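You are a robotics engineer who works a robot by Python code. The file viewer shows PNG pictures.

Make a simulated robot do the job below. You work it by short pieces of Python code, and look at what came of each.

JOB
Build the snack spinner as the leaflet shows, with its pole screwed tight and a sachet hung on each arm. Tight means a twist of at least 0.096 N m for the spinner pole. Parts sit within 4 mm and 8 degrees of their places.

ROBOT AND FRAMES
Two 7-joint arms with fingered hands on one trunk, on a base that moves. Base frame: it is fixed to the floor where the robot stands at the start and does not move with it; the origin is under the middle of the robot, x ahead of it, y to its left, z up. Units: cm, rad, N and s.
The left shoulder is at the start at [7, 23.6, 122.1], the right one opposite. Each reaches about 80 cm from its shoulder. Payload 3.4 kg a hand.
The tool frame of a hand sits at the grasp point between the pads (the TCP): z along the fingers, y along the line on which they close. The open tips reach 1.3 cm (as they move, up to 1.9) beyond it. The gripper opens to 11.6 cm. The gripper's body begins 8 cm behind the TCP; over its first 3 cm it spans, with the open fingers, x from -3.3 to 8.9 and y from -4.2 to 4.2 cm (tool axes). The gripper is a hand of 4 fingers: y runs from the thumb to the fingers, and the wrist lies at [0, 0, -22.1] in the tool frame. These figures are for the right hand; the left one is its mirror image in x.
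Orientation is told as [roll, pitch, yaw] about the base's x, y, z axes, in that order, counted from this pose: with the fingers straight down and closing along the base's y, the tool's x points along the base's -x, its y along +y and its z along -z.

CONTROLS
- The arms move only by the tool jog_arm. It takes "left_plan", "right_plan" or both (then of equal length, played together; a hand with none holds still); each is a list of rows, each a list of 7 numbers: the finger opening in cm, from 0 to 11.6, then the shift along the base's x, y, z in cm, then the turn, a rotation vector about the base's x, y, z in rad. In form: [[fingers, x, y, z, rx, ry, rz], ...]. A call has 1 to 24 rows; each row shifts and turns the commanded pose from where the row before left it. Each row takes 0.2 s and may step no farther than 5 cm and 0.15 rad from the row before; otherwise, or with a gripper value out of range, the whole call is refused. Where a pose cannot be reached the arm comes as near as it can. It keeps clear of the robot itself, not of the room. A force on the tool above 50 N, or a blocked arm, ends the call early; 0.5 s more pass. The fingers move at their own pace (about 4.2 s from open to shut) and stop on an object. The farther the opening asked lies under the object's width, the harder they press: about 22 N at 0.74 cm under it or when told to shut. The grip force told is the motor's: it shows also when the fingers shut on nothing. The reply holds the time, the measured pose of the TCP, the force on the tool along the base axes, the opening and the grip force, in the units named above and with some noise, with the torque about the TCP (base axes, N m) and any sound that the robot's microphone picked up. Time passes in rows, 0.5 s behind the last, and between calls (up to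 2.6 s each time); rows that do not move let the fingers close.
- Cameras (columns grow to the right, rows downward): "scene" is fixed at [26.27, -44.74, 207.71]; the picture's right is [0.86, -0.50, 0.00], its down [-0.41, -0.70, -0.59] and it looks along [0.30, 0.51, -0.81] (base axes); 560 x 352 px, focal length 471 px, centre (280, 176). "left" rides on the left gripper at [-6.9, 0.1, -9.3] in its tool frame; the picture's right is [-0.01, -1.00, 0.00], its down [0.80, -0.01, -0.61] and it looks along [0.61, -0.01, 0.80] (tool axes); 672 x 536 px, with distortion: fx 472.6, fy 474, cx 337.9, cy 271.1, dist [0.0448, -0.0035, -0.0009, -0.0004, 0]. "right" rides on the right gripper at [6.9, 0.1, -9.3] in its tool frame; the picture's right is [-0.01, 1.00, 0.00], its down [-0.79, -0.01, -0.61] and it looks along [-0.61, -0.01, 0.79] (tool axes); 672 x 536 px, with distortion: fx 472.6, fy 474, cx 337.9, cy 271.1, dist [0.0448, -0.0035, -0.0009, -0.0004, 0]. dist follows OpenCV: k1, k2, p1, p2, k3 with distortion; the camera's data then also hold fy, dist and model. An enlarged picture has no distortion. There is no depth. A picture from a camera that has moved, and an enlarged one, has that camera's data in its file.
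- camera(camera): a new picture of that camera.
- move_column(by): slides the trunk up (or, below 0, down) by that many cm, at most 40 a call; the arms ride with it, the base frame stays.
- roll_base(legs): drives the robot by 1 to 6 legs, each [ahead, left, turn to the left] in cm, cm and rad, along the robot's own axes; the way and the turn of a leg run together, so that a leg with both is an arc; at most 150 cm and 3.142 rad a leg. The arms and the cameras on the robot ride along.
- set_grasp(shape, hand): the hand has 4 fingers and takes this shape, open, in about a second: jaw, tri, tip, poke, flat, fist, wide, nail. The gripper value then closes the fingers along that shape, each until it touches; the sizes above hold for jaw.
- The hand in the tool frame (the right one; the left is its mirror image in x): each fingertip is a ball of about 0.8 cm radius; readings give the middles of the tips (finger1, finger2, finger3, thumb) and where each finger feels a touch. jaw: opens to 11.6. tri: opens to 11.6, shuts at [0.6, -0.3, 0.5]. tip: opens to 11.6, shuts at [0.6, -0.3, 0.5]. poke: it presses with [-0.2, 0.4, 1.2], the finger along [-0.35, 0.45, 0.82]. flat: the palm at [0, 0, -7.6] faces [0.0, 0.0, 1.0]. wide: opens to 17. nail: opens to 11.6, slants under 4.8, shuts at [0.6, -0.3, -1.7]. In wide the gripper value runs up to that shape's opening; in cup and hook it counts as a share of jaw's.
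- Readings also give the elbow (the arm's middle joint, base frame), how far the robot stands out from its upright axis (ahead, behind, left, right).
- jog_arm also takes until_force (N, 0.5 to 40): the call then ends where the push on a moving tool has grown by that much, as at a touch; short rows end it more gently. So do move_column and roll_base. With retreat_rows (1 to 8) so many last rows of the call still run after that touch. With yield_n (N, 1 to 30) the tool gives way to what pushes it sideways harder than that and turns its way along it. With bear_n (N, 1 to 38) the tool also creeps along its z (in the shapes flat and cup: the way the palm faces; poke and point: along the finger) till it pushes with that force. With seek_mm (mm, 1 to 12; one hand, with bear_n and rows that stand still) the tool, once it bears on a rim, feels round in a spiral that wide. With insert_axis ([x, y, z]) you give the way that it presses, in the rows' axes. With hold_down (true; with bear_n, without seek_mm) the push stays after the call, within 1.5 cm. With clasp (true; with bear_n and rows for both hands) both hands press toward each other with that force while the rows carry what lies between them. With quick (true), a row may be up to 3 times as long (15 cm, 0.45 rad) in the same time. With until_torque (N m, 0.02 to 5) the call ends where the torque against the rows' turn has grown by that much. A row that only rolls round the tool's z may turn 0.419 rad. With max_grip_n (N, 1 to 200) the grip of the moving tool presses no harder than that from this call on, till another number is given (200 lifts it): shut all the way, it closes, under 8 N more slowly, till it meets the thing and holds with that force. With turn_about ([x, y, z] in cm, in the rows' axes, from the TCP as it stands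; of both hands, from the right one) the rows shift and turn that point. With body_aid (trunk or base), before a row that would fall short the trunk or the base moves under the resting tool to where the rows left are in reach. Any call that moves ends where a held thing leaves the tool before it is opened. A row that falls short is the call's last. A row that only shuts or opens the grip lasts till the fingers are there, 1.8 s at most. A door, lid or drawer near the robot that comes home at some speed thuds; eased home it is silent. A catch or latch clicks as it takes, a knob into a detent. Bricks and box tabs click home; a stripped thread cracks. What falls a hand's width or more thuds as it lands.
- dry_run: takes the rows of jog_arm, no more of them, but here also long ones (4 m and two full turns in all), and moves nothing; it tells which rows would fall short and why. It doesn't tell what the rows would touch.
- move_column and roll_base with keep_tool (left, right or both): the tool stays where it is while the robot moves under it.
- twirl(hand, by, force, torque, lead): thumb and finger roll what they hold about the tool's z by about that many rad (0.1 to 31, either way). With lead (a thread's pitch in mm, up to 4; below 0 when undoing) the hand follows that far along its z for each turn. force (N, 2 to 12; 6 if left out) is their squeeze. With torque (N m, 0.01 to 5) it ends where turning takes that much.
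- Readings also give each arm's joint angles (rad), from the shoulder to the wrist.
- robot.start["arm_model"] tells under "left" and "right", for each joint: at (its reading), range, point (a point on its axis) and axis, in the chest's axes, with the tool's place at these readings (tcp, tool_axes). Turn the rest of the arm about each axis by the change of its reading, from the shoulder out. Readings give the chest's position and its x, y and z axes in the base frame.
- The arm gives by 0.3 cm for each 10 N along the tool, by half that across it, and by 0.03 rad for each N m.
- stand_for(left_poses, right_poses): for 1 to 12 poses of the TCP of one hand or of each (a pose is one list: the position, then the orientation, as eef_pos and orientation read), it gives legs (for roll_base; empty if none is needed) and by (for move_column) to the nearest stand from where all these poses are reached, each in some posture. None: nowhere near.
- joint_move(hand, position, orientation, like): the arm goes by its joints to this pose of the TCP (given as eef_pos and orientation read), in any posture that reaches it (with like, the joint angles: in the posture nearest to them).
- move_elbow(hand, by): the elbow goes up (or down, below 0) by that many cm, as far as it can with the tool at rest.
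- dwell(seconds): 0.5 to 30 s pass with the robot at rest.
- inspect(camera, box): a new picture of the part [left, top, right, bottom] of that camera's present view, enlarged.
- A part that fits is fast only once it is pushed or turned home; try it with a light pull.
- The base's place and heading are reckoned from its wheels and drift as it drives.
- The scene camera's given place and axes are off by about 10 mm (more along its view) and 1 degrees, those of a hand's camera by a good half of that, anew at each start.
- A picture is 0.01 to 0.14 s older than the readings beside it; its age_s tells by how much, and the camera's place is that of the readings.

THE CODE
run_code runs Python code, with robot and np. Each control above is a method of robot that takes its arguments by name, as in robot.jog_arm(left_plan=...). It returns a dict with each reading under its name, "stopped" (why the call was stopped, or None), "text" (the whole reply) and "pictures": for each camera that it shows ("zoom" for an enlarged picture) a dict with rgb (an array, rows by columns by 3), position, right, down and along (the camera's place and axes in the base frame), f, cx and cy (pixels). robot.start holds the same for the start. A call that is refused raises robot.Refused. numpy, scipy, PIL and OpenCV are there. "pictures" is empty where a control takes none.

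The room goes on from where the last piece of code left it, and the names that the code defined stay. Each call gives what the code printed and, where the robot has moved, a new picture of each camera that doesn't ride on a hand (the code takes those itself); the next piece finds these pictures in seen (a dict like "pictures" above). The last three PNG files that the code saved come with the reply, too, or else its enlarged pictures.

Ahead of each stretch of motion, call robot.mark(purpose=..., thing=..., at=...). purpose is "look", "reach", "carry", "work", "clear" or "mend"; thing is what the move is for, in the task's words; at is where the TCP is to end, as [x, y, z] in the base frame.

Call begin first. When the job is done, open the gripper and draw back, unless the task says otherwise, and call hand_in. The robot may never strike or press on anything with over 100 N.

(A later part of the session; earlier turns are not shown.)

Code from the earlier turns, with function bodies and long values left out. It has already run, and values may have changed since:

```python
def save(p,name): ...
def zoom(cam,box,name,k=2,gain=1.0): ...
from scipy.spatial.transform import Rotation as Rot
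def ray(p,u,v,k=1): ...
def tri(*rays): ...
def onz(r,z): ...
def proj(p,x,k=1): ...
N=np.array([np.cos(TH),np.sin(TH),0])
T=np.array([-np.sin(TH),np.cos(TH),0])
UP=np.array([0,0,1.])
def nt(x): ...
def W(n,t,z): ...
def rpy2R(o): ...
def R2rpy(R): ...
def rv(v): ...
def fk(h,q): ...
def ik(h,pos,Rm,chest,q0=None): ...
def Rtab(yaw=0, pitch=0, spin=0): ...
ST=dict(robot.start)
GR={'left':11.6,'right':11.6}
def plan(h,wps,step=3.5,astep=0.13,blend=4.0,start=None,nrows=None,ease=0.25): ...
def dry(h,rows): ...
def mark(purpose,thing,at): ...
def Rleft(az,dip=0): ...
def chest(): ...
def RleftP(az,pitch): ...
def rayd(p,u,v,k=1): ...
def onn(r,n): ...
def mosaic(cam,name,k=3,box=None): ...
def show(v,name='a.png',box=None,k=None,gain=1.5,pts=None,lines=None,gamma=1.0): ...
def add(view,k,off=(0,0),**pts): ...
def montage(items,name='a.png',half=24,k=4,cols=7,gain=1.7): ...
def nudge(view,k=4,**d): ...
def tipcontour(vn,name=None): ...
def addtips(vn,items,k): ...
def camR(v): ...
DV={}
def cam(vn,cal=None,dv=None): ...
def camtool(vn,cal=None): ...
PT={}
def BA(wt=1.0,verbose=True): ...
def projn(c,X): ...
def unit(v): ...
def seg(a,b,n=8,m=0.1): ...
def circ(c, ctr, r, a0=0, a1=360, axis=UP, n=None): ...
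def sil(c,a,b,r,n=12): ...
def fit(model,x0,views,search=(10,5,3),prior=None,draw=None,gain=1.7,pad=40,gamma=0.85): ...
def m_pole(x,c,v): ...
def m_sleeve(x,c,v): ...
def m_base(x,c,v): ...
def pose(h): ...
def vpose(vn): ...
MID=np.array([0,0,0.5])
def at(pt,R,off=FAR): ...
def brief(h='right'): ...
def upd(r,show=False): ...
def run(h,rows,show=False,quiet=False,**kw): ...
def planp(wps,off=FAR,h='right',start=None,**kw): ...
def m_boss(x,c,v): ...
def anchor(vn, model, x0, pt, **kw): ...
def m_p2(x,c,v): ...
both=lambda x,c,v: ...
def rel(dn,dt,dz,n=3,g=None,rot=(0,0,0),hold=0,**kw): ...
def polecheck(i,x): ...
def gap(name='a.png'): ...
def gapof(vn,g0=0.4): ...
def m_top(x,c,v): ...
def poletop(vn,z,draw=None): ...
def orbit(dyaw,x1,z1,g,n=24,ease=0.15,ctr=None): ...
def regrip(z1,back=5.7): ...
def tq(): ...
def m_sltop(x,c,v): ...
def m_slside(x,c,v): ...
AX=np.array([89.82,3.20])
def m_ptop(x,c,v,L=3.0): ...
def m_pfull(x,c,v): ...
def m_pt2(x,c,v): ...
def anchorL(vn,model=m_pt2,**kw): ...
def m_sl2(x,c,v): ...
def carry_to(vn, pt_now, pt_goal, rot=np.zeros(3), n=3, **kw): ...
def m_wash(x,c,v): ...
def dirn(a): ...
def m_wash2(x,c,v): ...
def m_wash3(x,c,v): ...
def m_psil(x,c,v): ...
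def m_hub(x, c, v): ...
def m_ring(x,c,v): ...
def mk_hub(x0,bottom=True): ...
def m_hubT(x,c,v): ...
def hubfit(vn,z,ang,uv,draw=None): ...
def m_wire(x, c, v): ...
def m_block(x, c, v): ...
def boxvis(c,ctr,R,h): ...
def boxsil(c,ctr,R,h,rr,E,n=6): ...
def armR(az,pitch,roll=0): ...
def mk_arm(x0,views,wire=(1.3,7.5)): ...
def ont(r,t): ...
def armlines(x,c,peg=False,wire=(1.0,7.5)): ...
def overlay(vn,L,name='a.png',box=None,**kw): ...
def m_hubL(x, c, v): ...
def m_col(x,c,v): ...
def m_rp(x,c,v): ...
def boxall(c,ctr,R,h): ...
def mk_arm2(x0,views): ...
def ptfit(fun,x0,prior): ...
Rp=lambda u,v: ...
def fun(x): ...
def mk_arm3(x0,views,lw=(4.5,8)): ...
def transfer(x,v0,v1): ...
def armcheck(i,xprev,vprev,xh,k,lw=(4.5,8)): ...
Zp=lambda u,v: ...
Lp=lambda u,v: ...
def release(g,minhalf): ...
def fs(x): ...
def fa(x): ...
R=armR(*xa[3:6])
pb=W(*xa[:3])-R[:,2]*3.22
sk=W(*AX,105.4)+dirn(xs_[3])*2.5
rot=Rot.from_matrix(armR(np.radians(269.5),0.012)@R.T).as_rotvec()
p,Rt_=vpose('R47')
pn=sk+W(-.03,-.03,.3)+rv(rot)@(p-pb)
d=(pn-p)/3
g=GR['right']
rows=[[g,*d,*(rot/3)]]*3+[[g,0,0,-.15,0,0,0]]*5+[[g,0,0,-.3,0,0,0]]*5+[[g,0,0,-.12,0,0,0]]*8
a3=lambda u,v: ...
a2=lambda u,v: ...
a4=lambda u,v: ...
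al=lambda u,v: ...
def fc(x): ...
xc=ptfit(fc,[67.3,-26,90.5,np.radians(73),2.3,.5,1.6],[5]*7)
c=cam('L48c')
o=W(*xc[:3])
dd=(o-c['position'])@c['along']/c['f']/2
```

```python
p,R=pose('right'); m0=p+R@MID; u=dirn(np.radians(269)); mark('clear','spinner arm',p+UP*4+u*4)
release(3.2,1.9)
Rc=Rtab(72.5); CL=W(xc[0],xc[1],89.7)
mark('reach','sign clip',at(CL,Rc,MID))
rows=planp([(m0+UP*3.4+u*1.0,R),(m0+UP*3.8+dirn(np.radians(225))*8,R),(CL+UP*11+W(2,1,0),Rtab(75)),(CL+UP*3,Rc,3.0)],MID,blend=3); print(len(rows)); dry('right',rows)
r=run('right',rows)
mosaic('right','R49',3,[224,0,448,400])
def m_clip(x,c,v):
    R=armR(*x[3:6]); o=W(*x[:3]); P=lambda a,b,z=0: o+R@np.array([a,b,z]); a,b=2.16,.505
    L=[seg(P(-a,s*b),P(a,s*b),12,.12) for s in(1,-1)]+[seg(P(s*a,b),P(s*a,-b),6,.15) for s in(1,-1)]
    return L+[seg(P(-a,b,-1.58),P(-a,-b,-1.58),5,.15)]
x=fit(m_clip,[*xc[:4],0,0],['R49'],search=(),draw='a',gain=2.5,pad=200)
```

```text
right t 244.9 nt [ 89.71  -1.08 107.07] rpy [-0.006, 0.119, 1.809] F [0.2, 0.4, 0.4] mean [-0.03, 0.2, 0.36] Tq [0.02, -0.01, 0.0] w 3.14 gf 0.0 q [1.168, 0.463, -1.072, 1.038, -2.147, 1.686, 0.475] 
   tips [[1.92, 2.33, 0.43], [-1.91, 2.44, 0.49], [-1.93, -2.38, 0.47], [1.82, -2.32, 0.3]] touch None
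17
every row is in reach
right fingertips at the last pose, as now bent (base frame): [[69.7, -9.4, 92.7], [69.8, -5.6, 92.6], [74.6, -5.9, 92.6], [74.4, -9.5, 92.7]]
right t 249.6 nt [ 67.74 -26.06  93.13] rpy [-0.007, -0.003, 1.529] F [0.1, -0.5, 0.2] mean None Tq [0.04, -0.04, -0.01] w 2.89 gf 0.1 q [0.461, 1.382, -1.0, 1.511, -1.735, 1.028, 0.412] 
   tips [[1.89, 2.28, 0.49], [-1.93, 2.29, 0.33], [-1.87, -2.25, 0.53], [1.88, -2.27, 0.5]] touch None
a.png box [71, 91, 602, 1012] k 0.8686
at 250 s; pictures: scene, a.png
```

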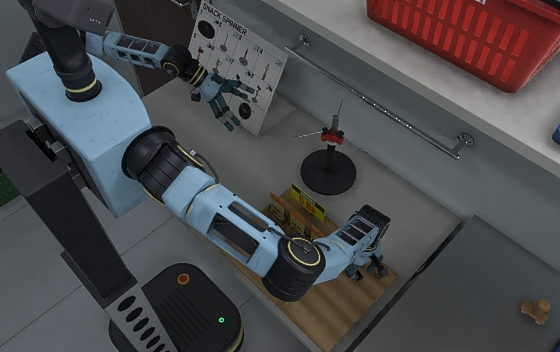

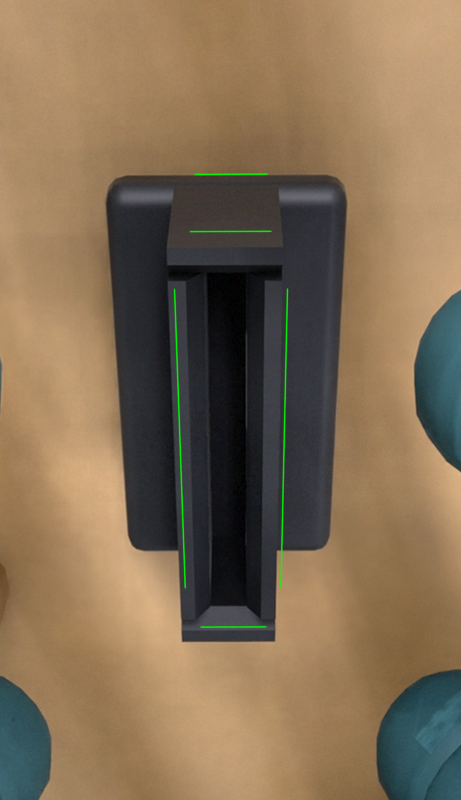

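```python
def clipfit(vn,conv,nl,nr,fr,fl,nb,x0,prior=(1,1,.1,1,.01,.01)):
    def fc(x):
        R=armR(*x[3:6]); o=W(*x[:3]); P=lambda a,b,z=0: o+R@np.array([a*2.16,b*.505,z])
        L=[(vn,P(-1,-1),conv(*nl)),(vn,P(-1,1),conv(*nr)),(vn,P(1,1),conv(*fr)),(vn,P(1,-1),conv(*fl))]
        return L+([(vn,P(-1,0,-1.58),conv(*nb))] if nb else [])
    return ptfit(fc,x0,prior)
x=clipfit('R49',lambda u,v:np.array([u,v])/.8686+[71,91],(167,247),(283,246),(275,641),(182,642),(226,187),[*xc[:4],0,0]); print(np.degrees(x[3]))
Rc=Rtab(np.degrees(x[3]))
r=run('right',planp([(W(x[0],x[1],x[2]-.55),Rc,2.4)],MID,step=1.1,start=vpose('R49')))
mosaic('right','R50',3,[224,0,448,420])
x=fit(m_clip,x,['R50'],search=(14,7,3),draw='a',gain=2.5,pad=200,prior=[1,1,.1,1,.01,.01]); p,R=vpose('R50'); print('clip in tool',R.T@(W(*x[:3])-p))
```

```text
ptfit [ 67.862 -25.928  90.344   1.264  -0.001  -0.002] res [-0.6 -0.4  0.6  0.2  0.6  0.1 -0.4 -0.7 -0.1  0.6]
72.44723208929999
right t 250.9 nt [ 67.6  -25.88  90.3 ] rpy [0.003, 0.0, 1.526] F [-1.8, -0.2, -0.1] mean None Tq [0.01, 0.02, 0.01] w 2.3 gf 0.0 q [0.447, 1.312, -1.016, 1.438, -1.763, 1.002, 0.401] 
   tips [[1.9, 1.97, 0.55], [-1.87, 1.99, 0.45], [-1.85, -1.99, 0.42], [1.92, -2.0, 0.48]] touch None
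fit [ 67.775 -25.906  90.318   1.266  -0.     -0.003] med 0.11 sd [0.003 0.007 0.013 0.002 0.003 0.009]
a.png box [0, 215, 552, 1231] k 0.7874
clip in tool [ 0.063 -0.242 -0.049]
at 251 s; pictures: scene, a.png
```

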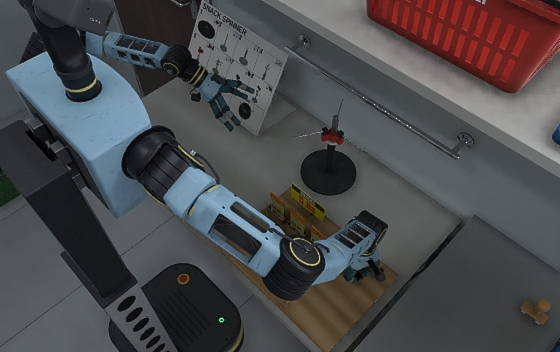

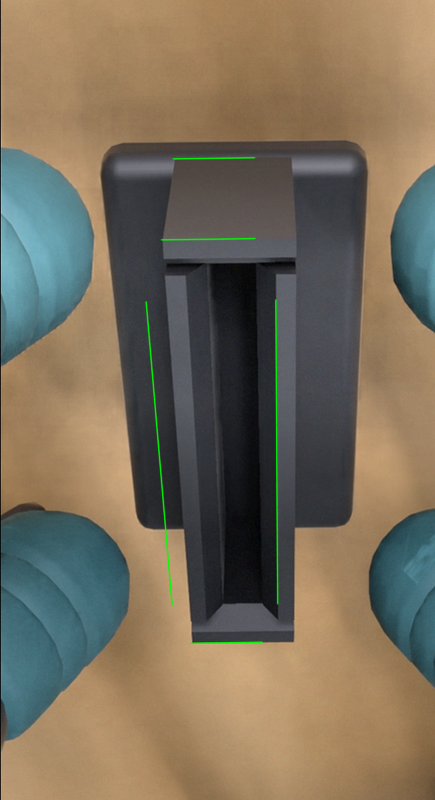

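```python
p,R=pose('right'); d=R@[.04,-.07,0]
r=run('right',[[1.8,*d,0,0,0],[0.2,0,0,0,0,0,0],[0.2,0,0,0,0,0,0]],max_grip_n=16)
mosaic('right','R51',3,[224,0,448,420]); show('R51','a.png',[0,215,552,1231],gain=2.5,gamma=.85)
assert all(ST['right_touch'])
CT=np.array([0.02,0,-.05]); Rc2=Rtab(90)
mark('carry','sign clip',W(*AX,114))
p,R=pose('right'); c0=p+R@CT
rows=planp([(c0+UP*10,R),(W(*AX,117)+dirn(np.radians(228))*8,Rc2),(W(*AX,116.5),Rc2)],CT,blend=5); print(len(rows)); dry('right',rows)
r=run('right',rows)
mosaic('right','R52',3,[224,0,448,420]); show('R52','b.png',gain=2.5,gamma=.85)
mosaic('left','L52',6,[290,150,402,380]); PZ=(108.2,111.3); anchorL('L52',m_col); show('L52','c.png',[100,750,650,1380])
```

```text
right t 252.2 nt [ 67.68 -25.94  90.33] rpy [0.002, 0.0, 1.524] F [-0.8, 0.5, 0.2] mean [0.09, -0.07, 0.29] Tq [-0.03, 0.0, 0.0] w 1.57 gf 16.2 q [0.45, 1.309, -1.016, 1.429, -1.761, 1.004, 0.396] 
   tips [[1.94, 0.89, 0.15], [-1.91, 0.96, 0.22], [-1.98, -1.08, 0.22], [1.92, -1.03, 0.26]] touch [[1.82, 0.42, 0.22], [-1.9, 0.47, 0.29], [-1.91, -0.49, 0.2], [1.86, -0.59, 0.14]]
a.png box [0, 215, 552, 1231] k 1.0551
20
every row is in reach
right fingertips at the last pose, as now bent (base frame): [[85.5, 24.2, 116.3], [84.5, 27.8, 116.3], [86.5, 28.4, 116.3], [87.5, 24.7, 116.3]]
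right t 257.1 nt [ 89.72   3.22 116.49] rpy [0.001, -0.001, 1.833] F [0.4, -0.9, -0.1] mean None Tq [0.01, 0.0, 0.0] w 1.56 gf 16.2 q [1.339, 0.443, -1.063, 1.068, -1.958, 1.81, 0.513] 
   tips [[1.94, 0.89, 0.15], [-1.91, 0.96, 0.22], [-1.98, -1.08, 0.22], [1.92, -1.03, 0.26]] touch [[1.75, 0.46, 0.2], [-1.91, 0.53, 0.15], [-1.92, -0.49, 0.25], [1.99, -0.49, 0.23]]
b.png box [0, 0, 672, 1260] k 0.8508
fit [-0.198 -0.111] med 0.11 sd [0.006 0.012]
c.png box [100, 750, 650, 1380] k 1.7016
at 257 s; pictures: scene, a.png, b.png, c.png
```

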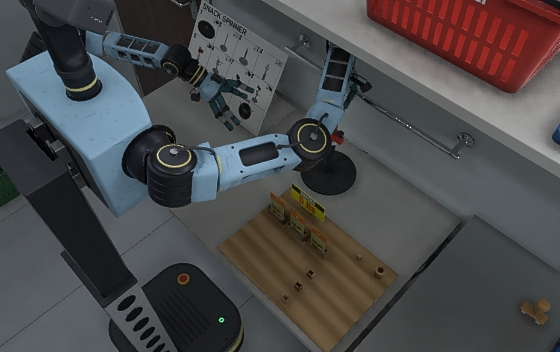

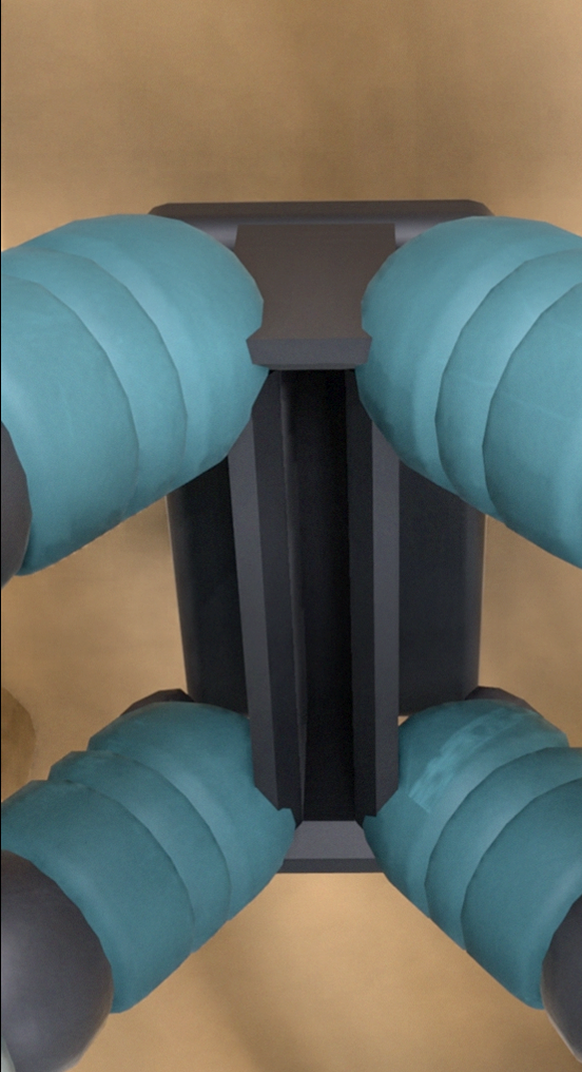

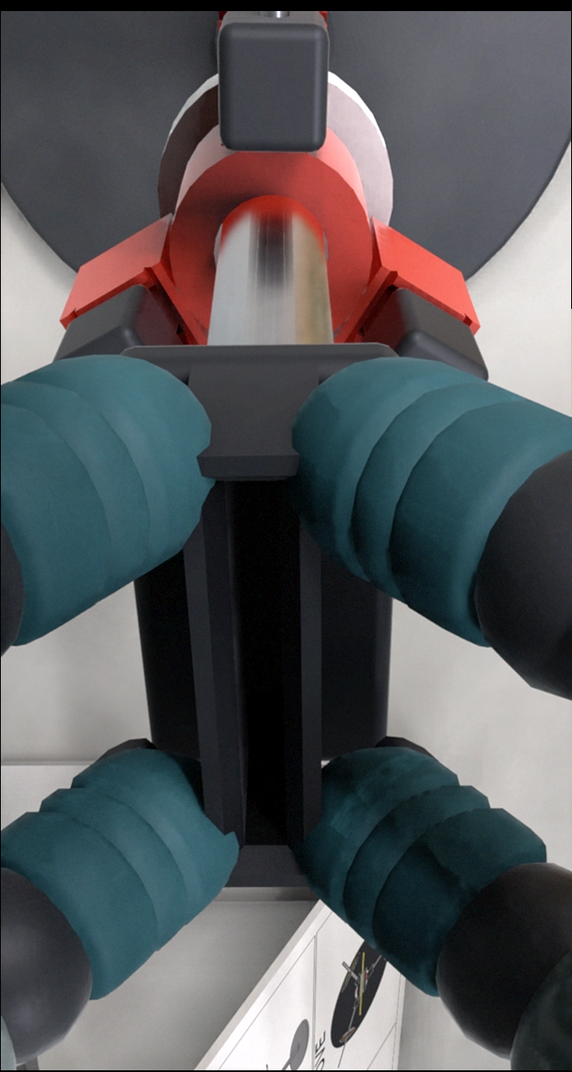

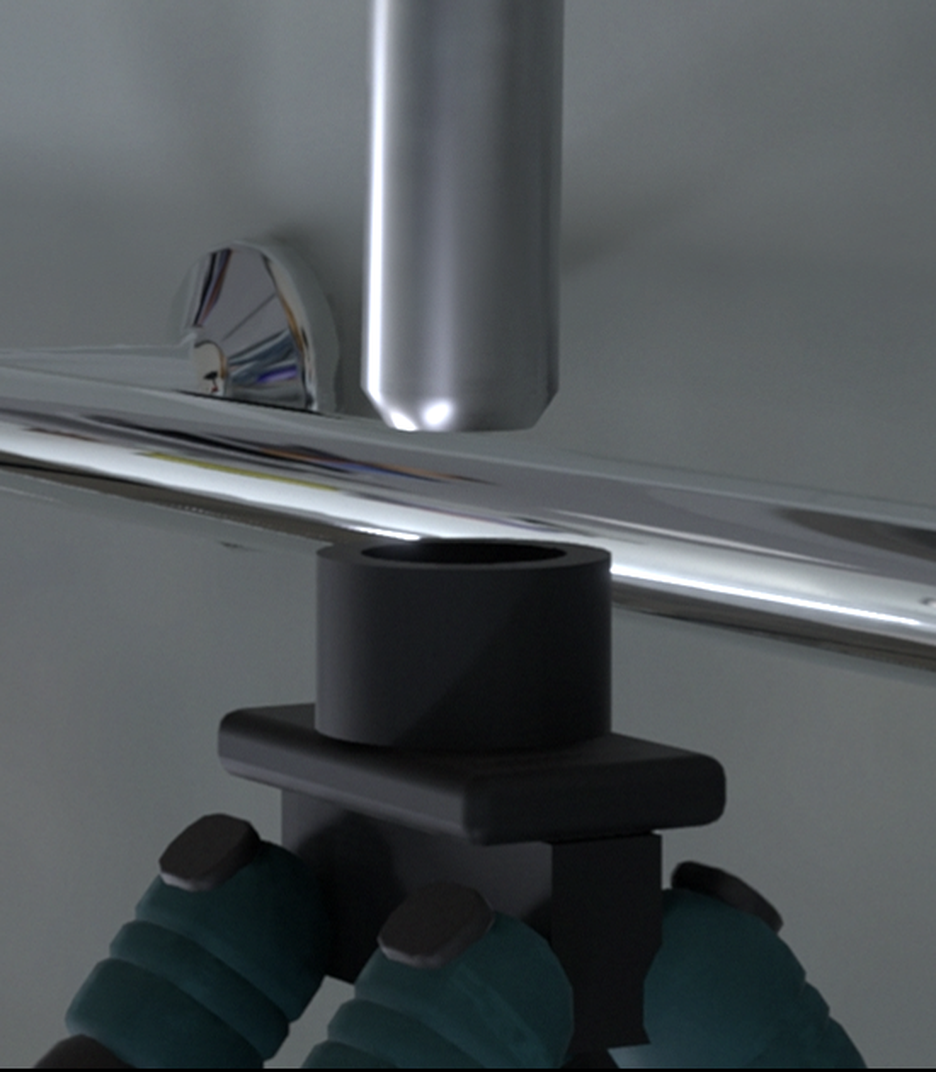

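```python
g=GR['right']
rows=[[g,*W(-.015,-.01,-.35),0,0,0]]*2+[[g,0,0,-.15,0,0,0]]*5+[[g,0,0,-.25,0,0,0]]*3+[[g,0,0,-.12,0,0,0]]*9
r=run('right',rows,until_force=7)
mosaic('left','L53',6,[290,150,402,380]); show('L53','c.png',[100,750,650,1380])
```

```text
STOPPED: stopped in row 17 (right hand): the force on the tool changed by as much as was asked; the commanded pose now lies on the row's line, as far along as the tool got
>> heard: snap
>> stopped in row 17 (right hand): the force on the tool changed by as much as was asked; the commanded pose now lies on the row's line, as far along as the tool got
right t 261.1 nt [ 89.74   3.21 114.03] rpy [0.001, -0.001, 1.833] F [-1.1, 0.4, 1.8] mean None Tq [-0.02, -0.02, 0.0] w 1.64 gf 16.5 q [1.3, 0.447, -1.079, 1.063, -1.97, 1.761, 0.506] 
   tips [[1.94, 0.89, 0.15], [-1.91, 0.96, 0.22], [-1.82, -0.99, 0.18], [1.92, -1.03, 0.26]] touch [[1.79, 0.39, 0.25], [-2.0, 0.52, 0.18], [-1.9, -0.51, 0.2], [1.91, -0.71, 0.18]]
c.png box [100, 750, 650, 1380] k 1.7016
at 261 s; pictures: scene, c.png
```

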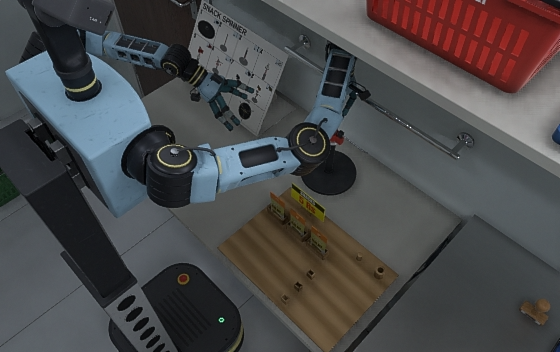

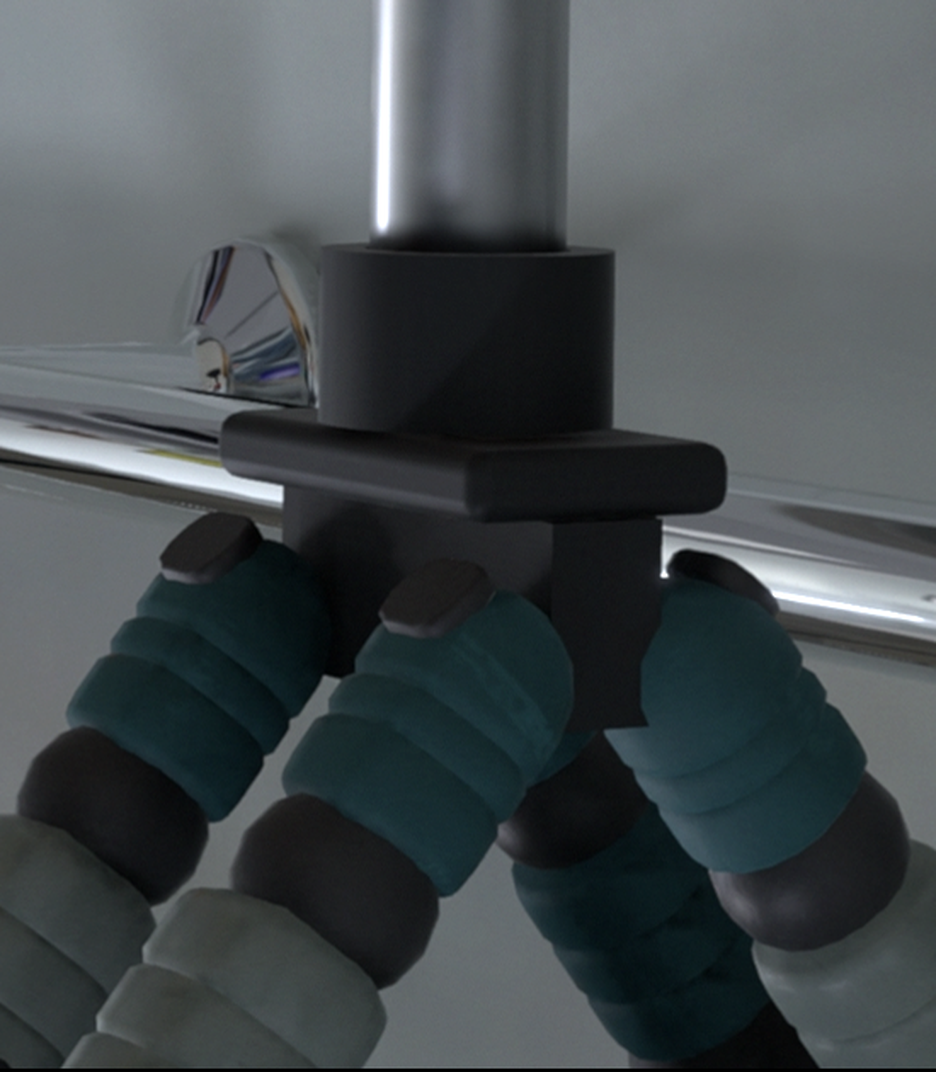

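```python
p,R=pose('right'); mark('work','sign clip',p)
r=run('right',[[g,0,0,.07,0,0,0]]*6,until_force=4)
mosaic('left','L54',6,[290,270,402,380]); show('L54','c.png',[100,30,650,660],k=1)
```

```text
STOPPED: stopped in row 6 (right hand): the force on the tool changed by as much as was asked; the commanded pose now lies on the row's line, as far along as the tool got
>> stopped in row 6 (right hand): the force on the tool changed by as much as was asked; the commanded pose now lies on the row's line, as far along as the tool got
right t 262.8 nt [ 89.73   3.22 114.06] rpy [0.001, -0.001, 1.833] F [-2.3, 0.8, -2.0] mean None Tq [-0.09, -0.04, 0.02] w 1.64 gf 16.3 q [1.299, 0.449, -1.079, 1.07, -1.969, 1.765, 0.511] 
   tips [[1.94, 0.89, 0.15], [-1.91, 0.96, 0.22], [-1.9, -1.04, 0.18], [1.92, -1.03, 0.26]] touch [[1.74, 0.39, 0.19], [-1.88, 0.5, 0.2], [-1.9, -0.51, 0.15], [1.87, -0.65, 0.23]]
c.png box [100, 30, 650, 660] k 1
at 263 s; pictures: scene, c.png
```

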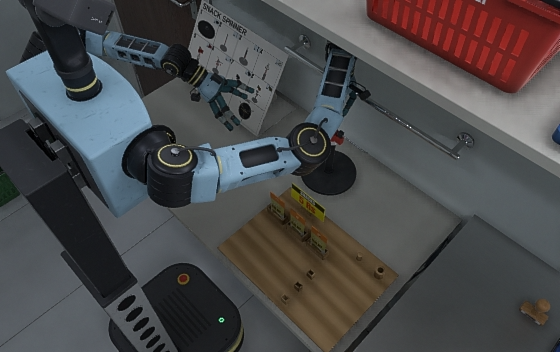

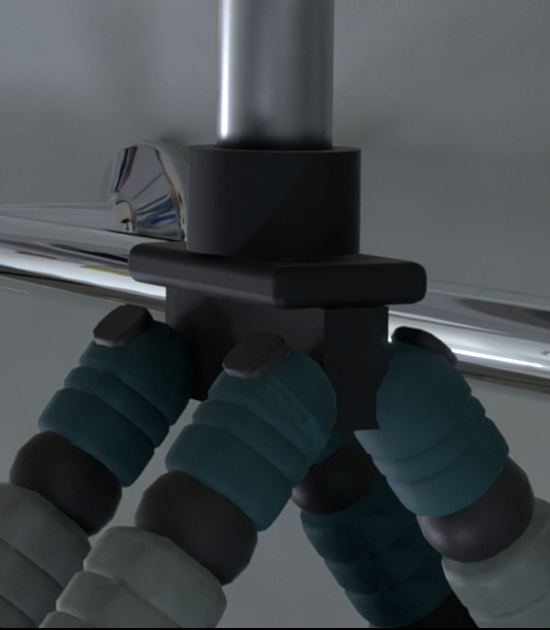

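```python
print('shelf',nt(onn(ray(cam('L2'),570,1027,2/3),105.3)),nt(onn(ray(cam('L2'),500,950,2/3),105.3)),'wall',nt(onz(ray(cam('L2'),900,140,2/3),86.0)))
p,R=pose('right'); m0=p+R@MID; mark('clear','sign clip',p+UP*3)
release(3.0,1.9)
Rg=Rtab(89.5); SG=W(73.84,-2.38,91.9)
mark('reach','sign',at(SG,Rg,MID))
rows=planp([(m0+UP*3.2,R),(W(78,-1.5,116.5),Rg),(SG+UP*17,Rg),(SG+UP*5.5,Rg,2.6)],MID,blend=2.5); print(len(rows)); dry('right',rows)
r=run('right',rows)
mosaic('right','R55',3,[200,0,470,536]); show('R55','a.png',gain=1.6)
mosaic('left','L55',4,[60,0,228,134]); show('L55','b.png',gain=1.6,k=1.5)
```

```text
shelf [105.3   -45.133 152.792] [105.3   -64.879 152.98 ] wall [104.828  -1.815  86.   ]
right t 264.2 nt [ 89.75   3.07 114.03] rpy [0.001, -0.001, 1.833] F [-0.6, -0.4, -0.6] mean [-0.1, 0.05, -0.33] Tq [0.0, -0.04, -0.01] w 2.9 gf 0.0 q [1.299, 0.452, -1.079, 1.073, -1.967, 1.765, 0.511] 
   tips [[1.94, 2.19, 0.38], [-1.94, 2.29, 0.56], [-1.91, -2.26, 0.46], [1.92, -2.29, 0.49]] touch None
14
every row is in reach
right fingertips at the last pose, as now bent (base frame): [[70.3, 14.3, 97.5], [69.3, 17.9, 97.4], [73.7, 19.1, 97.4], [74.7, 15.4, 97.4]]
right t 267.7 nt [73.76 -2.51 97.8 ] rpy [-0.002, 0.001, 1.824] F [0.6, -0.4, 1.0] mean None Tq [0.01, -0.03, 0.03] w 2.64 gf 0.0 q [0.876, 0.998, -1.257, 1.794, -1.993, 1.375, 0.777] 
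   tips [[1.94, 2.19, 0.38], [-1.88, 2.18, 0.51], [-1.98, -2.05, 0.5], [1.91, -2.08, 0.51]] touch None
a.png box [0, 0, 810, 1608] k 0.6667
b.png box [0, 0, 672, 536] k 1.5
at 268 s; pictures: scene, a.png, b.png
```

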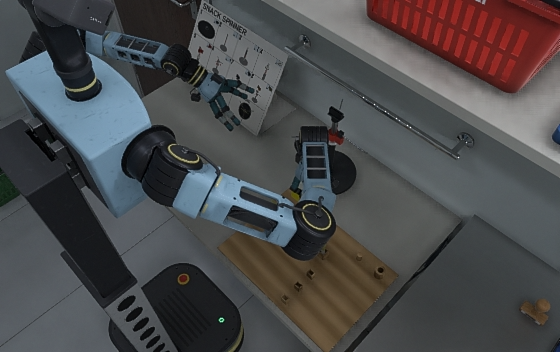

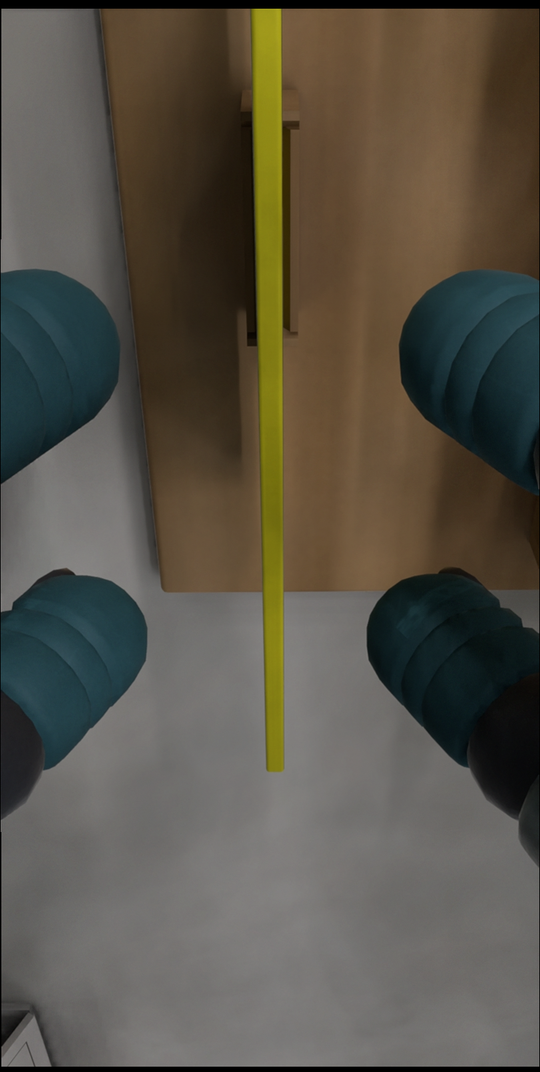

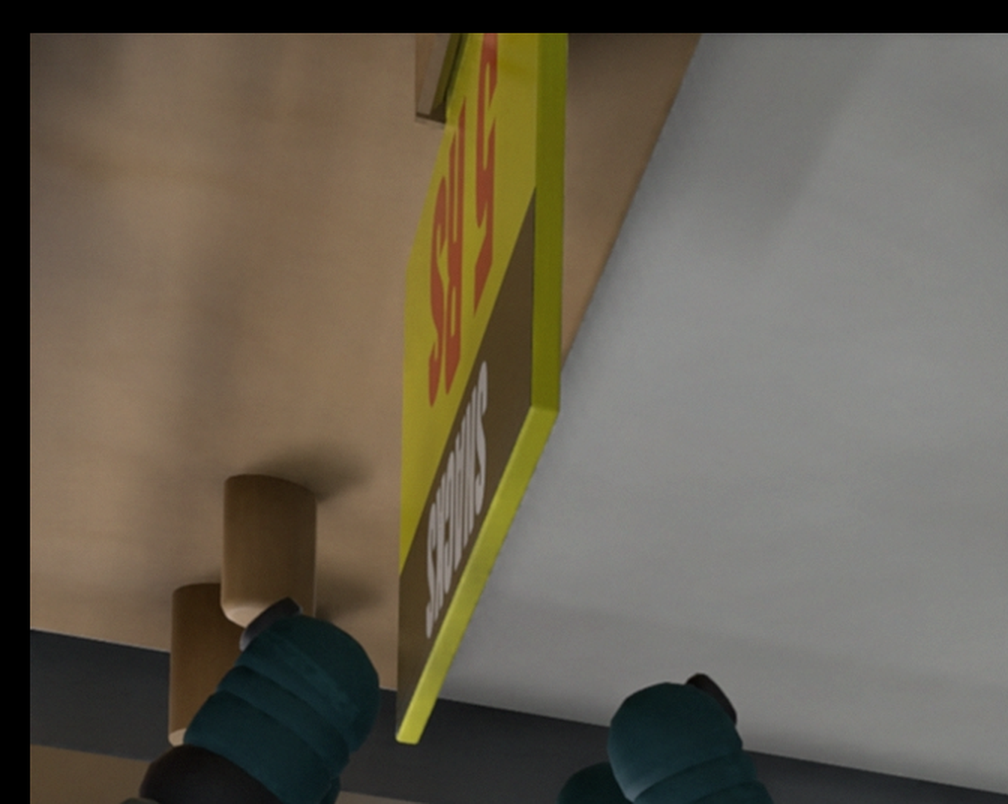

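```python
c=cam('R55'); a=onz(ray(c,266,12,2/3),95.28); b=onz(ray(c,275.5,771,2/3),95.28); u=unit(b-a); az=np.degrees(np.arctan2(u@T,u@N)); mid=b-u*6.5
hc=(onz(ray(c,270,121,2/3),88.0)+onz(ray(c,273,346,2/3),88.0))/2
print(nt(a),nt(b),az,nt(mid),'holder',nt(hc))
Rg=Rtab(az)
r=run('right',planp([(np.r_[mid[:2],92.0],Rg,2.0)],MID,step=1.6,start=vpose('R55')))
mosaic('right','R56',3,[224,0,448,536]); show('R56','a.png',gain=1.6)
```

```text
[73.67  -6.961 95.28 ] [73.749  4.171 95.28 ] 89.59313896199804 [73.703 -2.329 95.28 ] holder [73.712 -2.154 88.   ]
right t 269.6 nt [73.57 -2.41 92.62] rpy [0.0, 0.001, 1.824] F [-0.5, 0.4, 0.3] mean None Tq [0.0, -0.03, -0.01] w 1.92 gf 0.0 q [0.808, 0.932, -1.297, 1.674, -2.058, 1.272, 0.754] 
   tips [[1.96, 1.91, 0.55], [-1.92, 1.8, 0.51], [-1.9, -1.82, 0.39], [1.93, -1.83, 0.51]] touch None
a.png box [0, 0, 672, 1608] k 0.6667
at 270 s; pictures: scene, a.png
```

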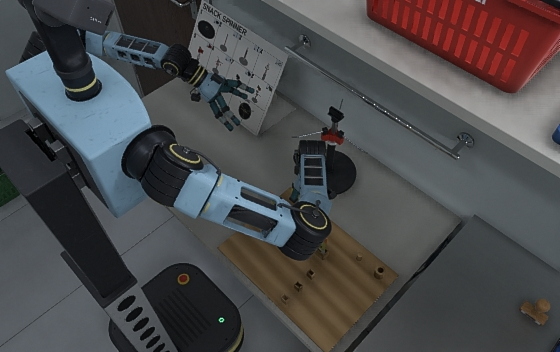

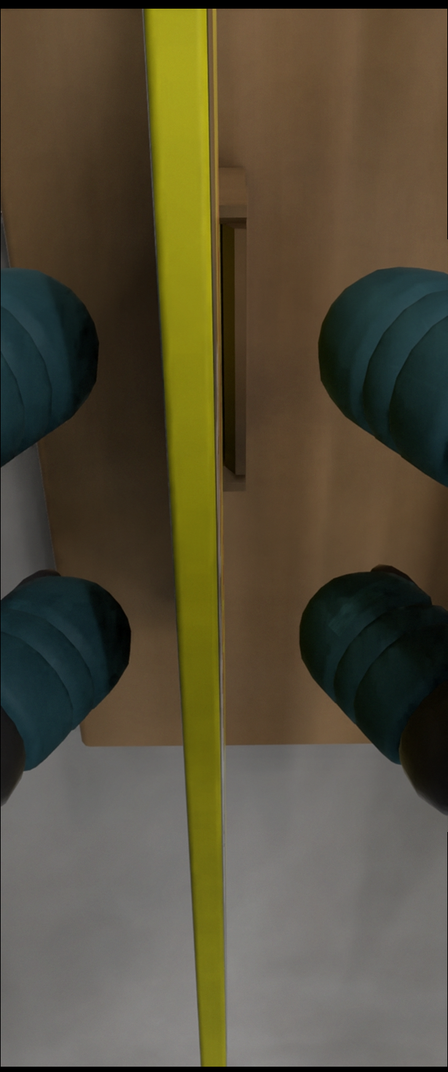

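```python
r=run('right',[[0.0,0,0,0,0,0,0]]*2,max_grip_n=14)
assert all(ST['right_touch'])
p,R=pose('right'); TB=R.T@(np.r_[(p+R@np.array([-.05,0,0]))[:2],86.7]-p); print(TB); t0_=p+R@TB; Rg2=Rtab(90)
mark('carry','sign',at(W(*AX,112.6),Rg2,TB))
rows=planp([(t0_+UP*8,R),(W(76,0,115.8),Rg2),(W(*AX,115.2),Rg2)],TB,blend=5,step=3); print(len(rows)); dry('right',rows)
r=run('right',rows); print(ST['right_elbow'],ST['chest position'])
mosaic('right','R57',3,[224,0,448,536]); show('R57','a.png',[0,0,672,1000],gain=2.2,gamma=.85)
mosaic('left','L57',5,[270,150,440,480]); show('L57','b.png',[0,650,850,1650],gain=1.8)
```

```text
right t 271.0 nt [73.59 -2.37 92.63] rpy [0.0, 0.001, 1.824] F [-0.5, -0.3, 0.0] mean [0.09, 0.06, 0.26] Tq [0.01, 0.03, 0.0] w 0.01 gf 13.7 q [0.808, 0.93, -1.297, 1.674, -2.058, 1.272, 0.754] 
   tips [[1.89, 0.67, 0.32], [-1.9, 0.71, 0.37], [-1.97, -0.62, 0.34], [1.95, -0.55, 0.32]] touch [[1.85, 0.22, 0.36], [-1.76, 0.13, 0.35], [-1.86, -0.21, 0.42], [1.89, -0.1, 0.42]]
[-0.055  0.     5.834]
20
every row is in reach
right fingertips at the last pose, as now bent (base frame): [[85.6, 24.2, 120.7], [84.7, 27.8, 120.7], [86.0, 28.2, 120.7], [86.9, 24.5, 120.7]]
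right t 276.1 nt [ 89.71   3.1  121.02] rpy [0.001, -0.001, 1.836] F [0.1, 0.5, -0.3] mean None Tq [0.02, 0.02, 0.01] w 0.01 gf 14.4 q [1.524, 0.476, -1.265, 1.052, -1.752, 1.792, 0.539] 
   tips [[1.89, 0.67, 0.32], [-1.82, 0.6, 0.35], [-1.97, -0.62, 0.34], [1.95, -0.55, 0.32]] touch [[1.91, 0.1, 0.37], [-1.76, 0.13, 0.39], [-1.88, -0.17, 0.32], [1.95, -0.01, 0.42]]
[62.65, 6.69, 137.01] [23.15, 31.34, 137.44]
a.png box [0, 0, 672, 1000] k 1.072
b.png box [0, 650, 850, 1650] k 1.072
at 276 s; pictures: scene, a.png, b.png
```

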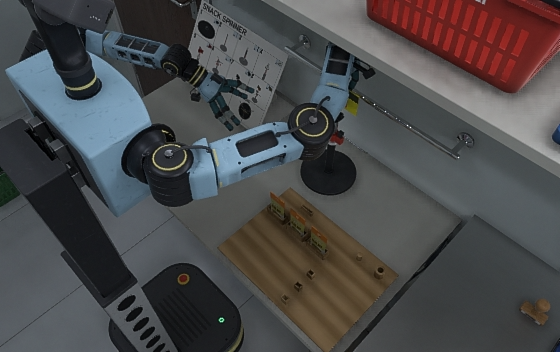

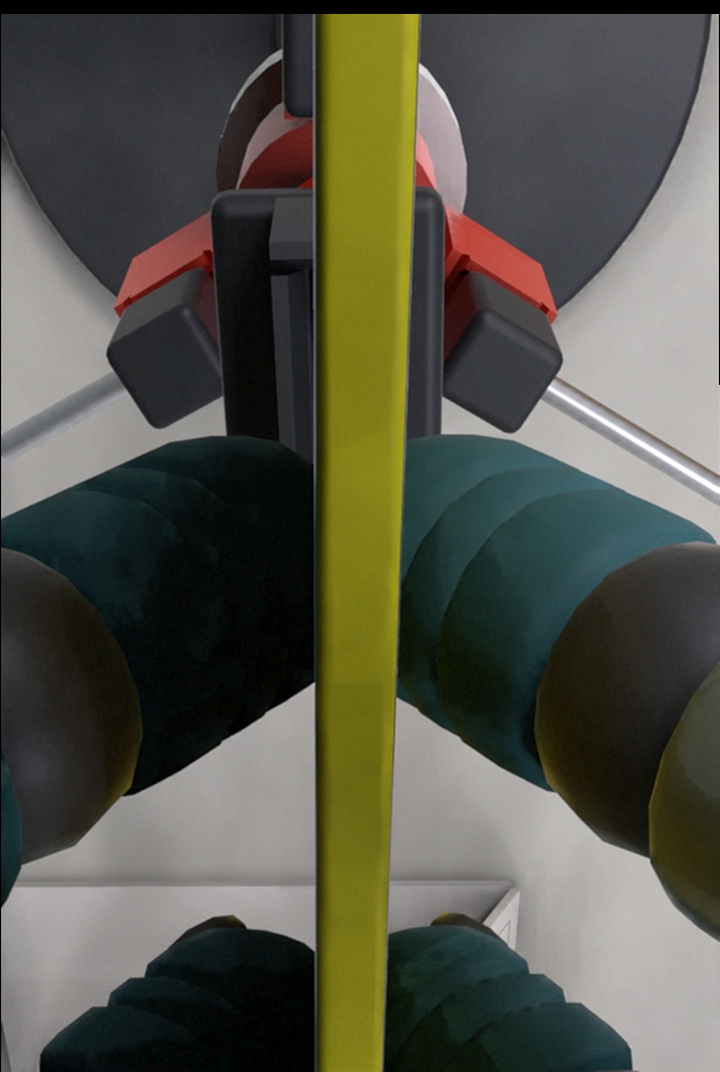

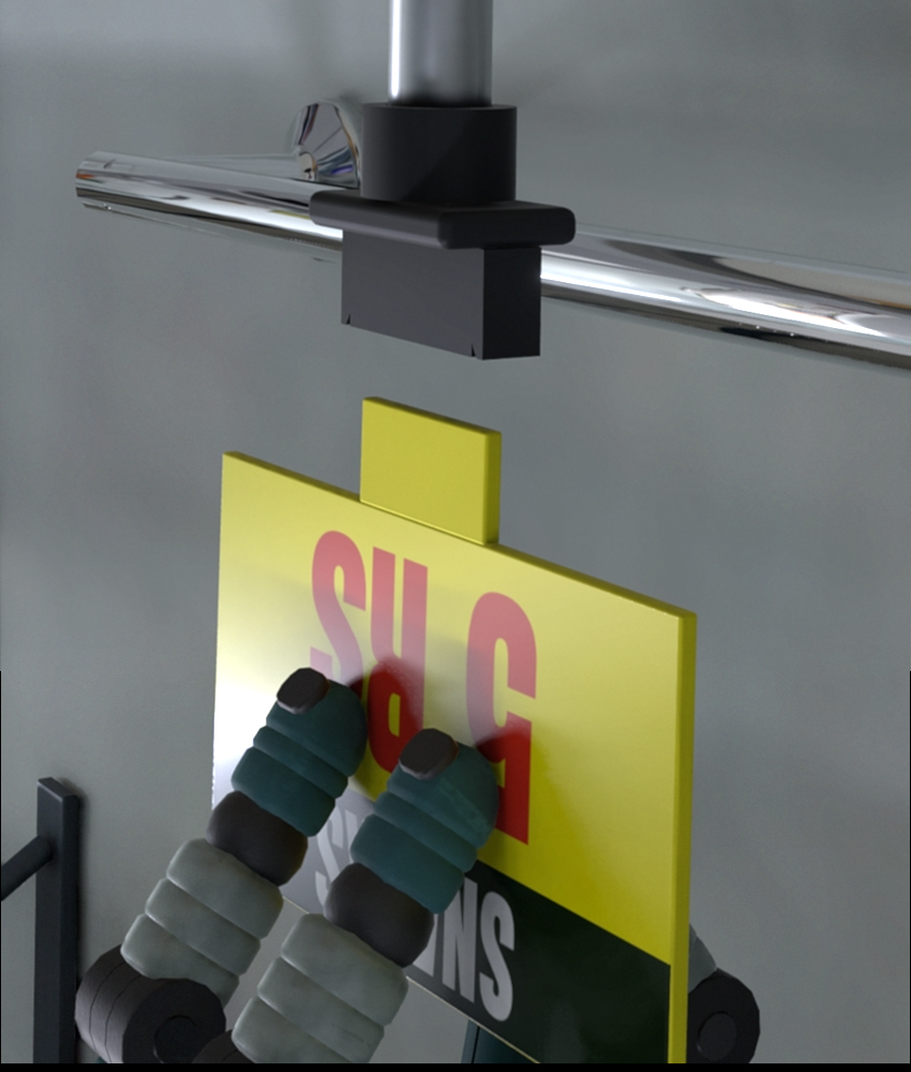

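```python
Lq=lambda u,v: np.array([u,v])/1.072+[0,650]; Rq_=lambda u,v: np.array([u,v])/1.072
ZC=114.1
def fcl(x):
    c=cam('L57'); e=unit(np.cross(UP,W(*AX,0)-c['position'])); o=W(*AX,ZC+x[1])+e*x[0]; u=dirn(x[2]); w=np.cross(UP,u); P=lambda a,b,z=0:o+u*a*2.16+w*b*.505+UP*z
    return [('L57',P(-1,1),Lq(341,323)),('L57',P(1,1),Lq(483,359)),('L57',P(1,-1),Lq(540,355)),('L57',P(1,1,-1.58),Lq(484,249))]
DV.pop('L57',None); x=ptfit(fcl,[0,0,np.pi/2],[1,1,1]); print(np.degrees(x[2])); c=cam('L57'); e=unit(np.cross(UP,W(*AX,0)-c['position'])); DV['L57']=np.r_[-e*x[0]-UP*x[1],0,0,0]
def fcr(x):
    o=W(*x[:3]); u=dirn(x[3]); w=np.cross(UP,u); P=lambda a,b,z=0:o+u*a+w*b+UP*z; ln=lambda a,b: np.array([P(*a),P(*b)])
    return [('R57',P(-2.16,-.505),Rq_(270,240)),('R57',P(-2.16,-.505,-1.58),Rq_(275,196)),('R57',ln((-2,0,-1.75),(2,0,-1.75)),Rq_(327,220)),('R57',ln((-2,0,-1.75),(2,0,-1.75)),Rq_(333.5,430))]
DV.pop('R57',None); x=ptfit(fcr,[*AX,ZC,np.pi/2],[1,1,.03,1]); azc=x[3]; print(np.degrees(azc)); DV['R57']=np.r_[W(*AX,ZC)-W(*x[:3]),0,0,0]
p,R=vpose('R57'); print('tab by hand',nt(p+R@TB))
def fsg(x):
    R=armR(*x[3:6]); o=W(*x[:3]); P=lambda *a:o+R@np.array(a); ln=lambda a,b: np.array([P(*a),P(*b)]); hw,th,h=x[6:9]
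    return [('L57',P(-hw,th,0),Lq(363,399)),('L57',P(hw,th,0),Lq(487,434)),('L57',P(hw,-th,0),Lq(501,432)),('L57',P(-6.5,th,h),Lq(223,453)),('L57',P(6.5,th,h),Lq(680,615)),('L57',P(6.5,-th,h),Lq(697,613)),
            ('L57',ln((6.5,th,0),(6.5,th,5)),Lq(669,1050)),('R57',ln((-3,0,8.55),(3,0,8.55)),Rq_(368,20)),('R57',ln((-3,0,8.55),(3,0,8.55)),Rq_(351,1065))]
xg=ptfit(fsg,[*nt(p+R@TB),np.pi/2,0,0,1.8,.13,1.6],[1,.1,1,1,1,1,.1,.05,.2]); print(np.degrees(xg[3:6]))
```

```text
ptfit [ 0.28  -0.161  1.58 ] res [-0.2 -1.3 -0.7 -0.1  0.6  0.1  0.2  1.1]
90.53870128293926
ptfit [ 89.823   3.22  114.101   1.584] res [-0.8 -0.4  0.8  0.5  0.  -0. ]
90.74111749189575
tab by hand [ 89.699   3.145 115.241]
ptfit [ 89.771   3.114 115.297   1.55    0.005  -0.017   1.786   0.133   1.635] res [-0.1 -0.4 -0.6 -0.3  0.3  0.6 -0.   0.1  0.7 -0.1 -0.2  0.  -0.1 -0.1  0.1]
[88.78   0.28  -0.972]
at 276 s; pictures: none, as the robot has not moved
```

```python
g=0.0
rows=[[g,*W(.03,.04,-.4),0,0,.009]]*2+[[g,0,0,-.15,0,0,0]]*5+[[g,0,0,-.25,0,0,0]]*3+[[g,0,0,-.12,0,0,0]]*10
r=run('right',rows,until_force=7)
mosaic('left','L58',5,[270,150,440,480]); show('L58','b.png',[0,650,850,1650],gain=1.8)
```

```text
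STOPPED: stopped in row 19 (right hand): the force on the tool changed by as much as was asked; the commanded pose now lies on the row's line, as far along as the tool got
>> stopped in row 19 (right hand): the force on the tool changed by as much as was asked; the commanded pose now lies on the row's line, as far along as the tool got
right t 280.4 nt [ 89.73   3.09 118.2 ] rpy [0.005, 0.0, 1.854] F [-0.2, 0.6, 1.5] mean None Tq [-0.02, 0.0, -0.01] w 0.01 gf 14.1 q [1.478, 0.478, -1.283, 1.058, -1.766, 1.744, 0.52] 
   tips [[1.89, 0.67, 0.32], [-1.82, 0.6, 0.35], [-1.97, -0.62, 0.34], [1.95, -0.55, 0.32]] touch [[1.88, 0.19, 0.35], [-1.83, 0.16, 0.38], [-1.89, -0.13, 0.37], [1.91, -0.14, 0.43]]
b.png box [0, 650, 850, 1650] k 1.072
at 280 s; pictures: scene, b.png
```

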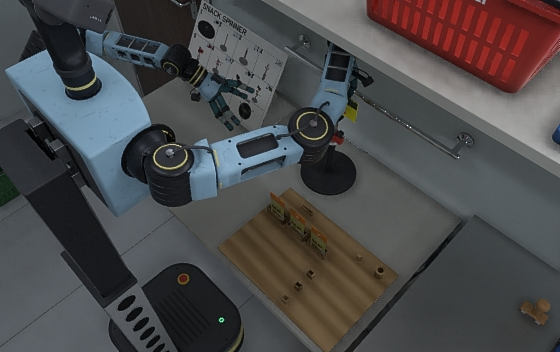

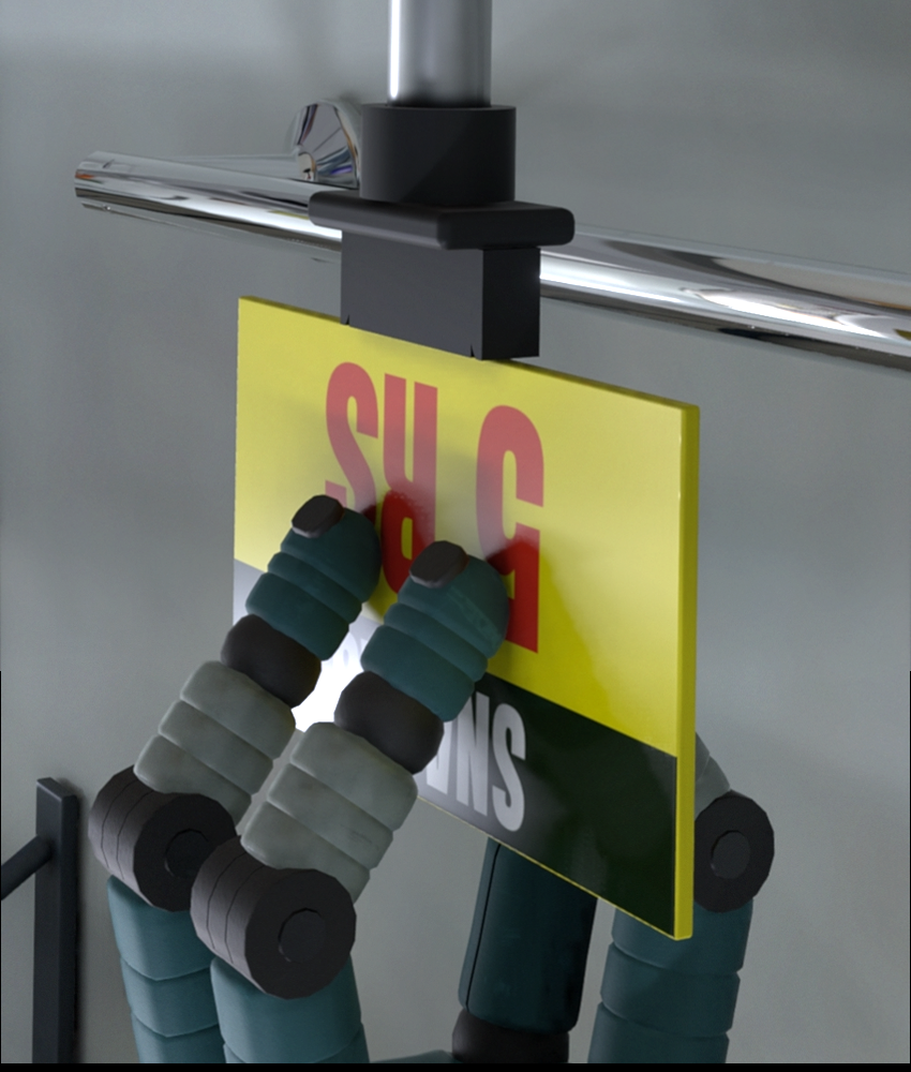

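```python
def m_sach(x,c,v):
    # top centre n,t,z, az, roll, hole depth, hole r, header h
    R=armR(x[3],0,x[4]); o=W(*x[:3]); f=R[:,1]*.1; hc=o-R[:,2]*x[5]+f
    a=np.radians(np.arange(0,361,15)); return [hc+x[6]*(np.outer(np.cos(a),R[:,0])+np.outer(np.sin(a),R[:,2])),seg(o+f-R[:,2]*x[7]-R[:,0]*2.7,o+f-R[:,2]*x[7]+R[:,0]*1,10)]
o=nt((PT['s3l']+PT['s3r'])/2)
x=fit(m_sach,[*o,np.pi/2,0,1.3,.7,2.6],['R2','R3'],search=(5,3,2),prior=[.03,.03,.03,.01,.01,1,1,1],draw='a')
mosaic('scene','Sleaf',6,[200,80,293,138]); show('Sleaf','b.png',[190,95,360,270],k=6,gain=2.0)
```

```text
fit [ 66.242 -13.339  97.119   1.567   0.004   1.36    0.725   2.709] med 0.22 sd [0.018 0.015 0.03  0.006 0.009 0.036 0.01  0.04 ]
a.png box [1736, 636, 1973, 769] k 3.7975
b.png box [190, 95, 360, 270] k 6
at 280 s; pictures: a.png, b.png
```

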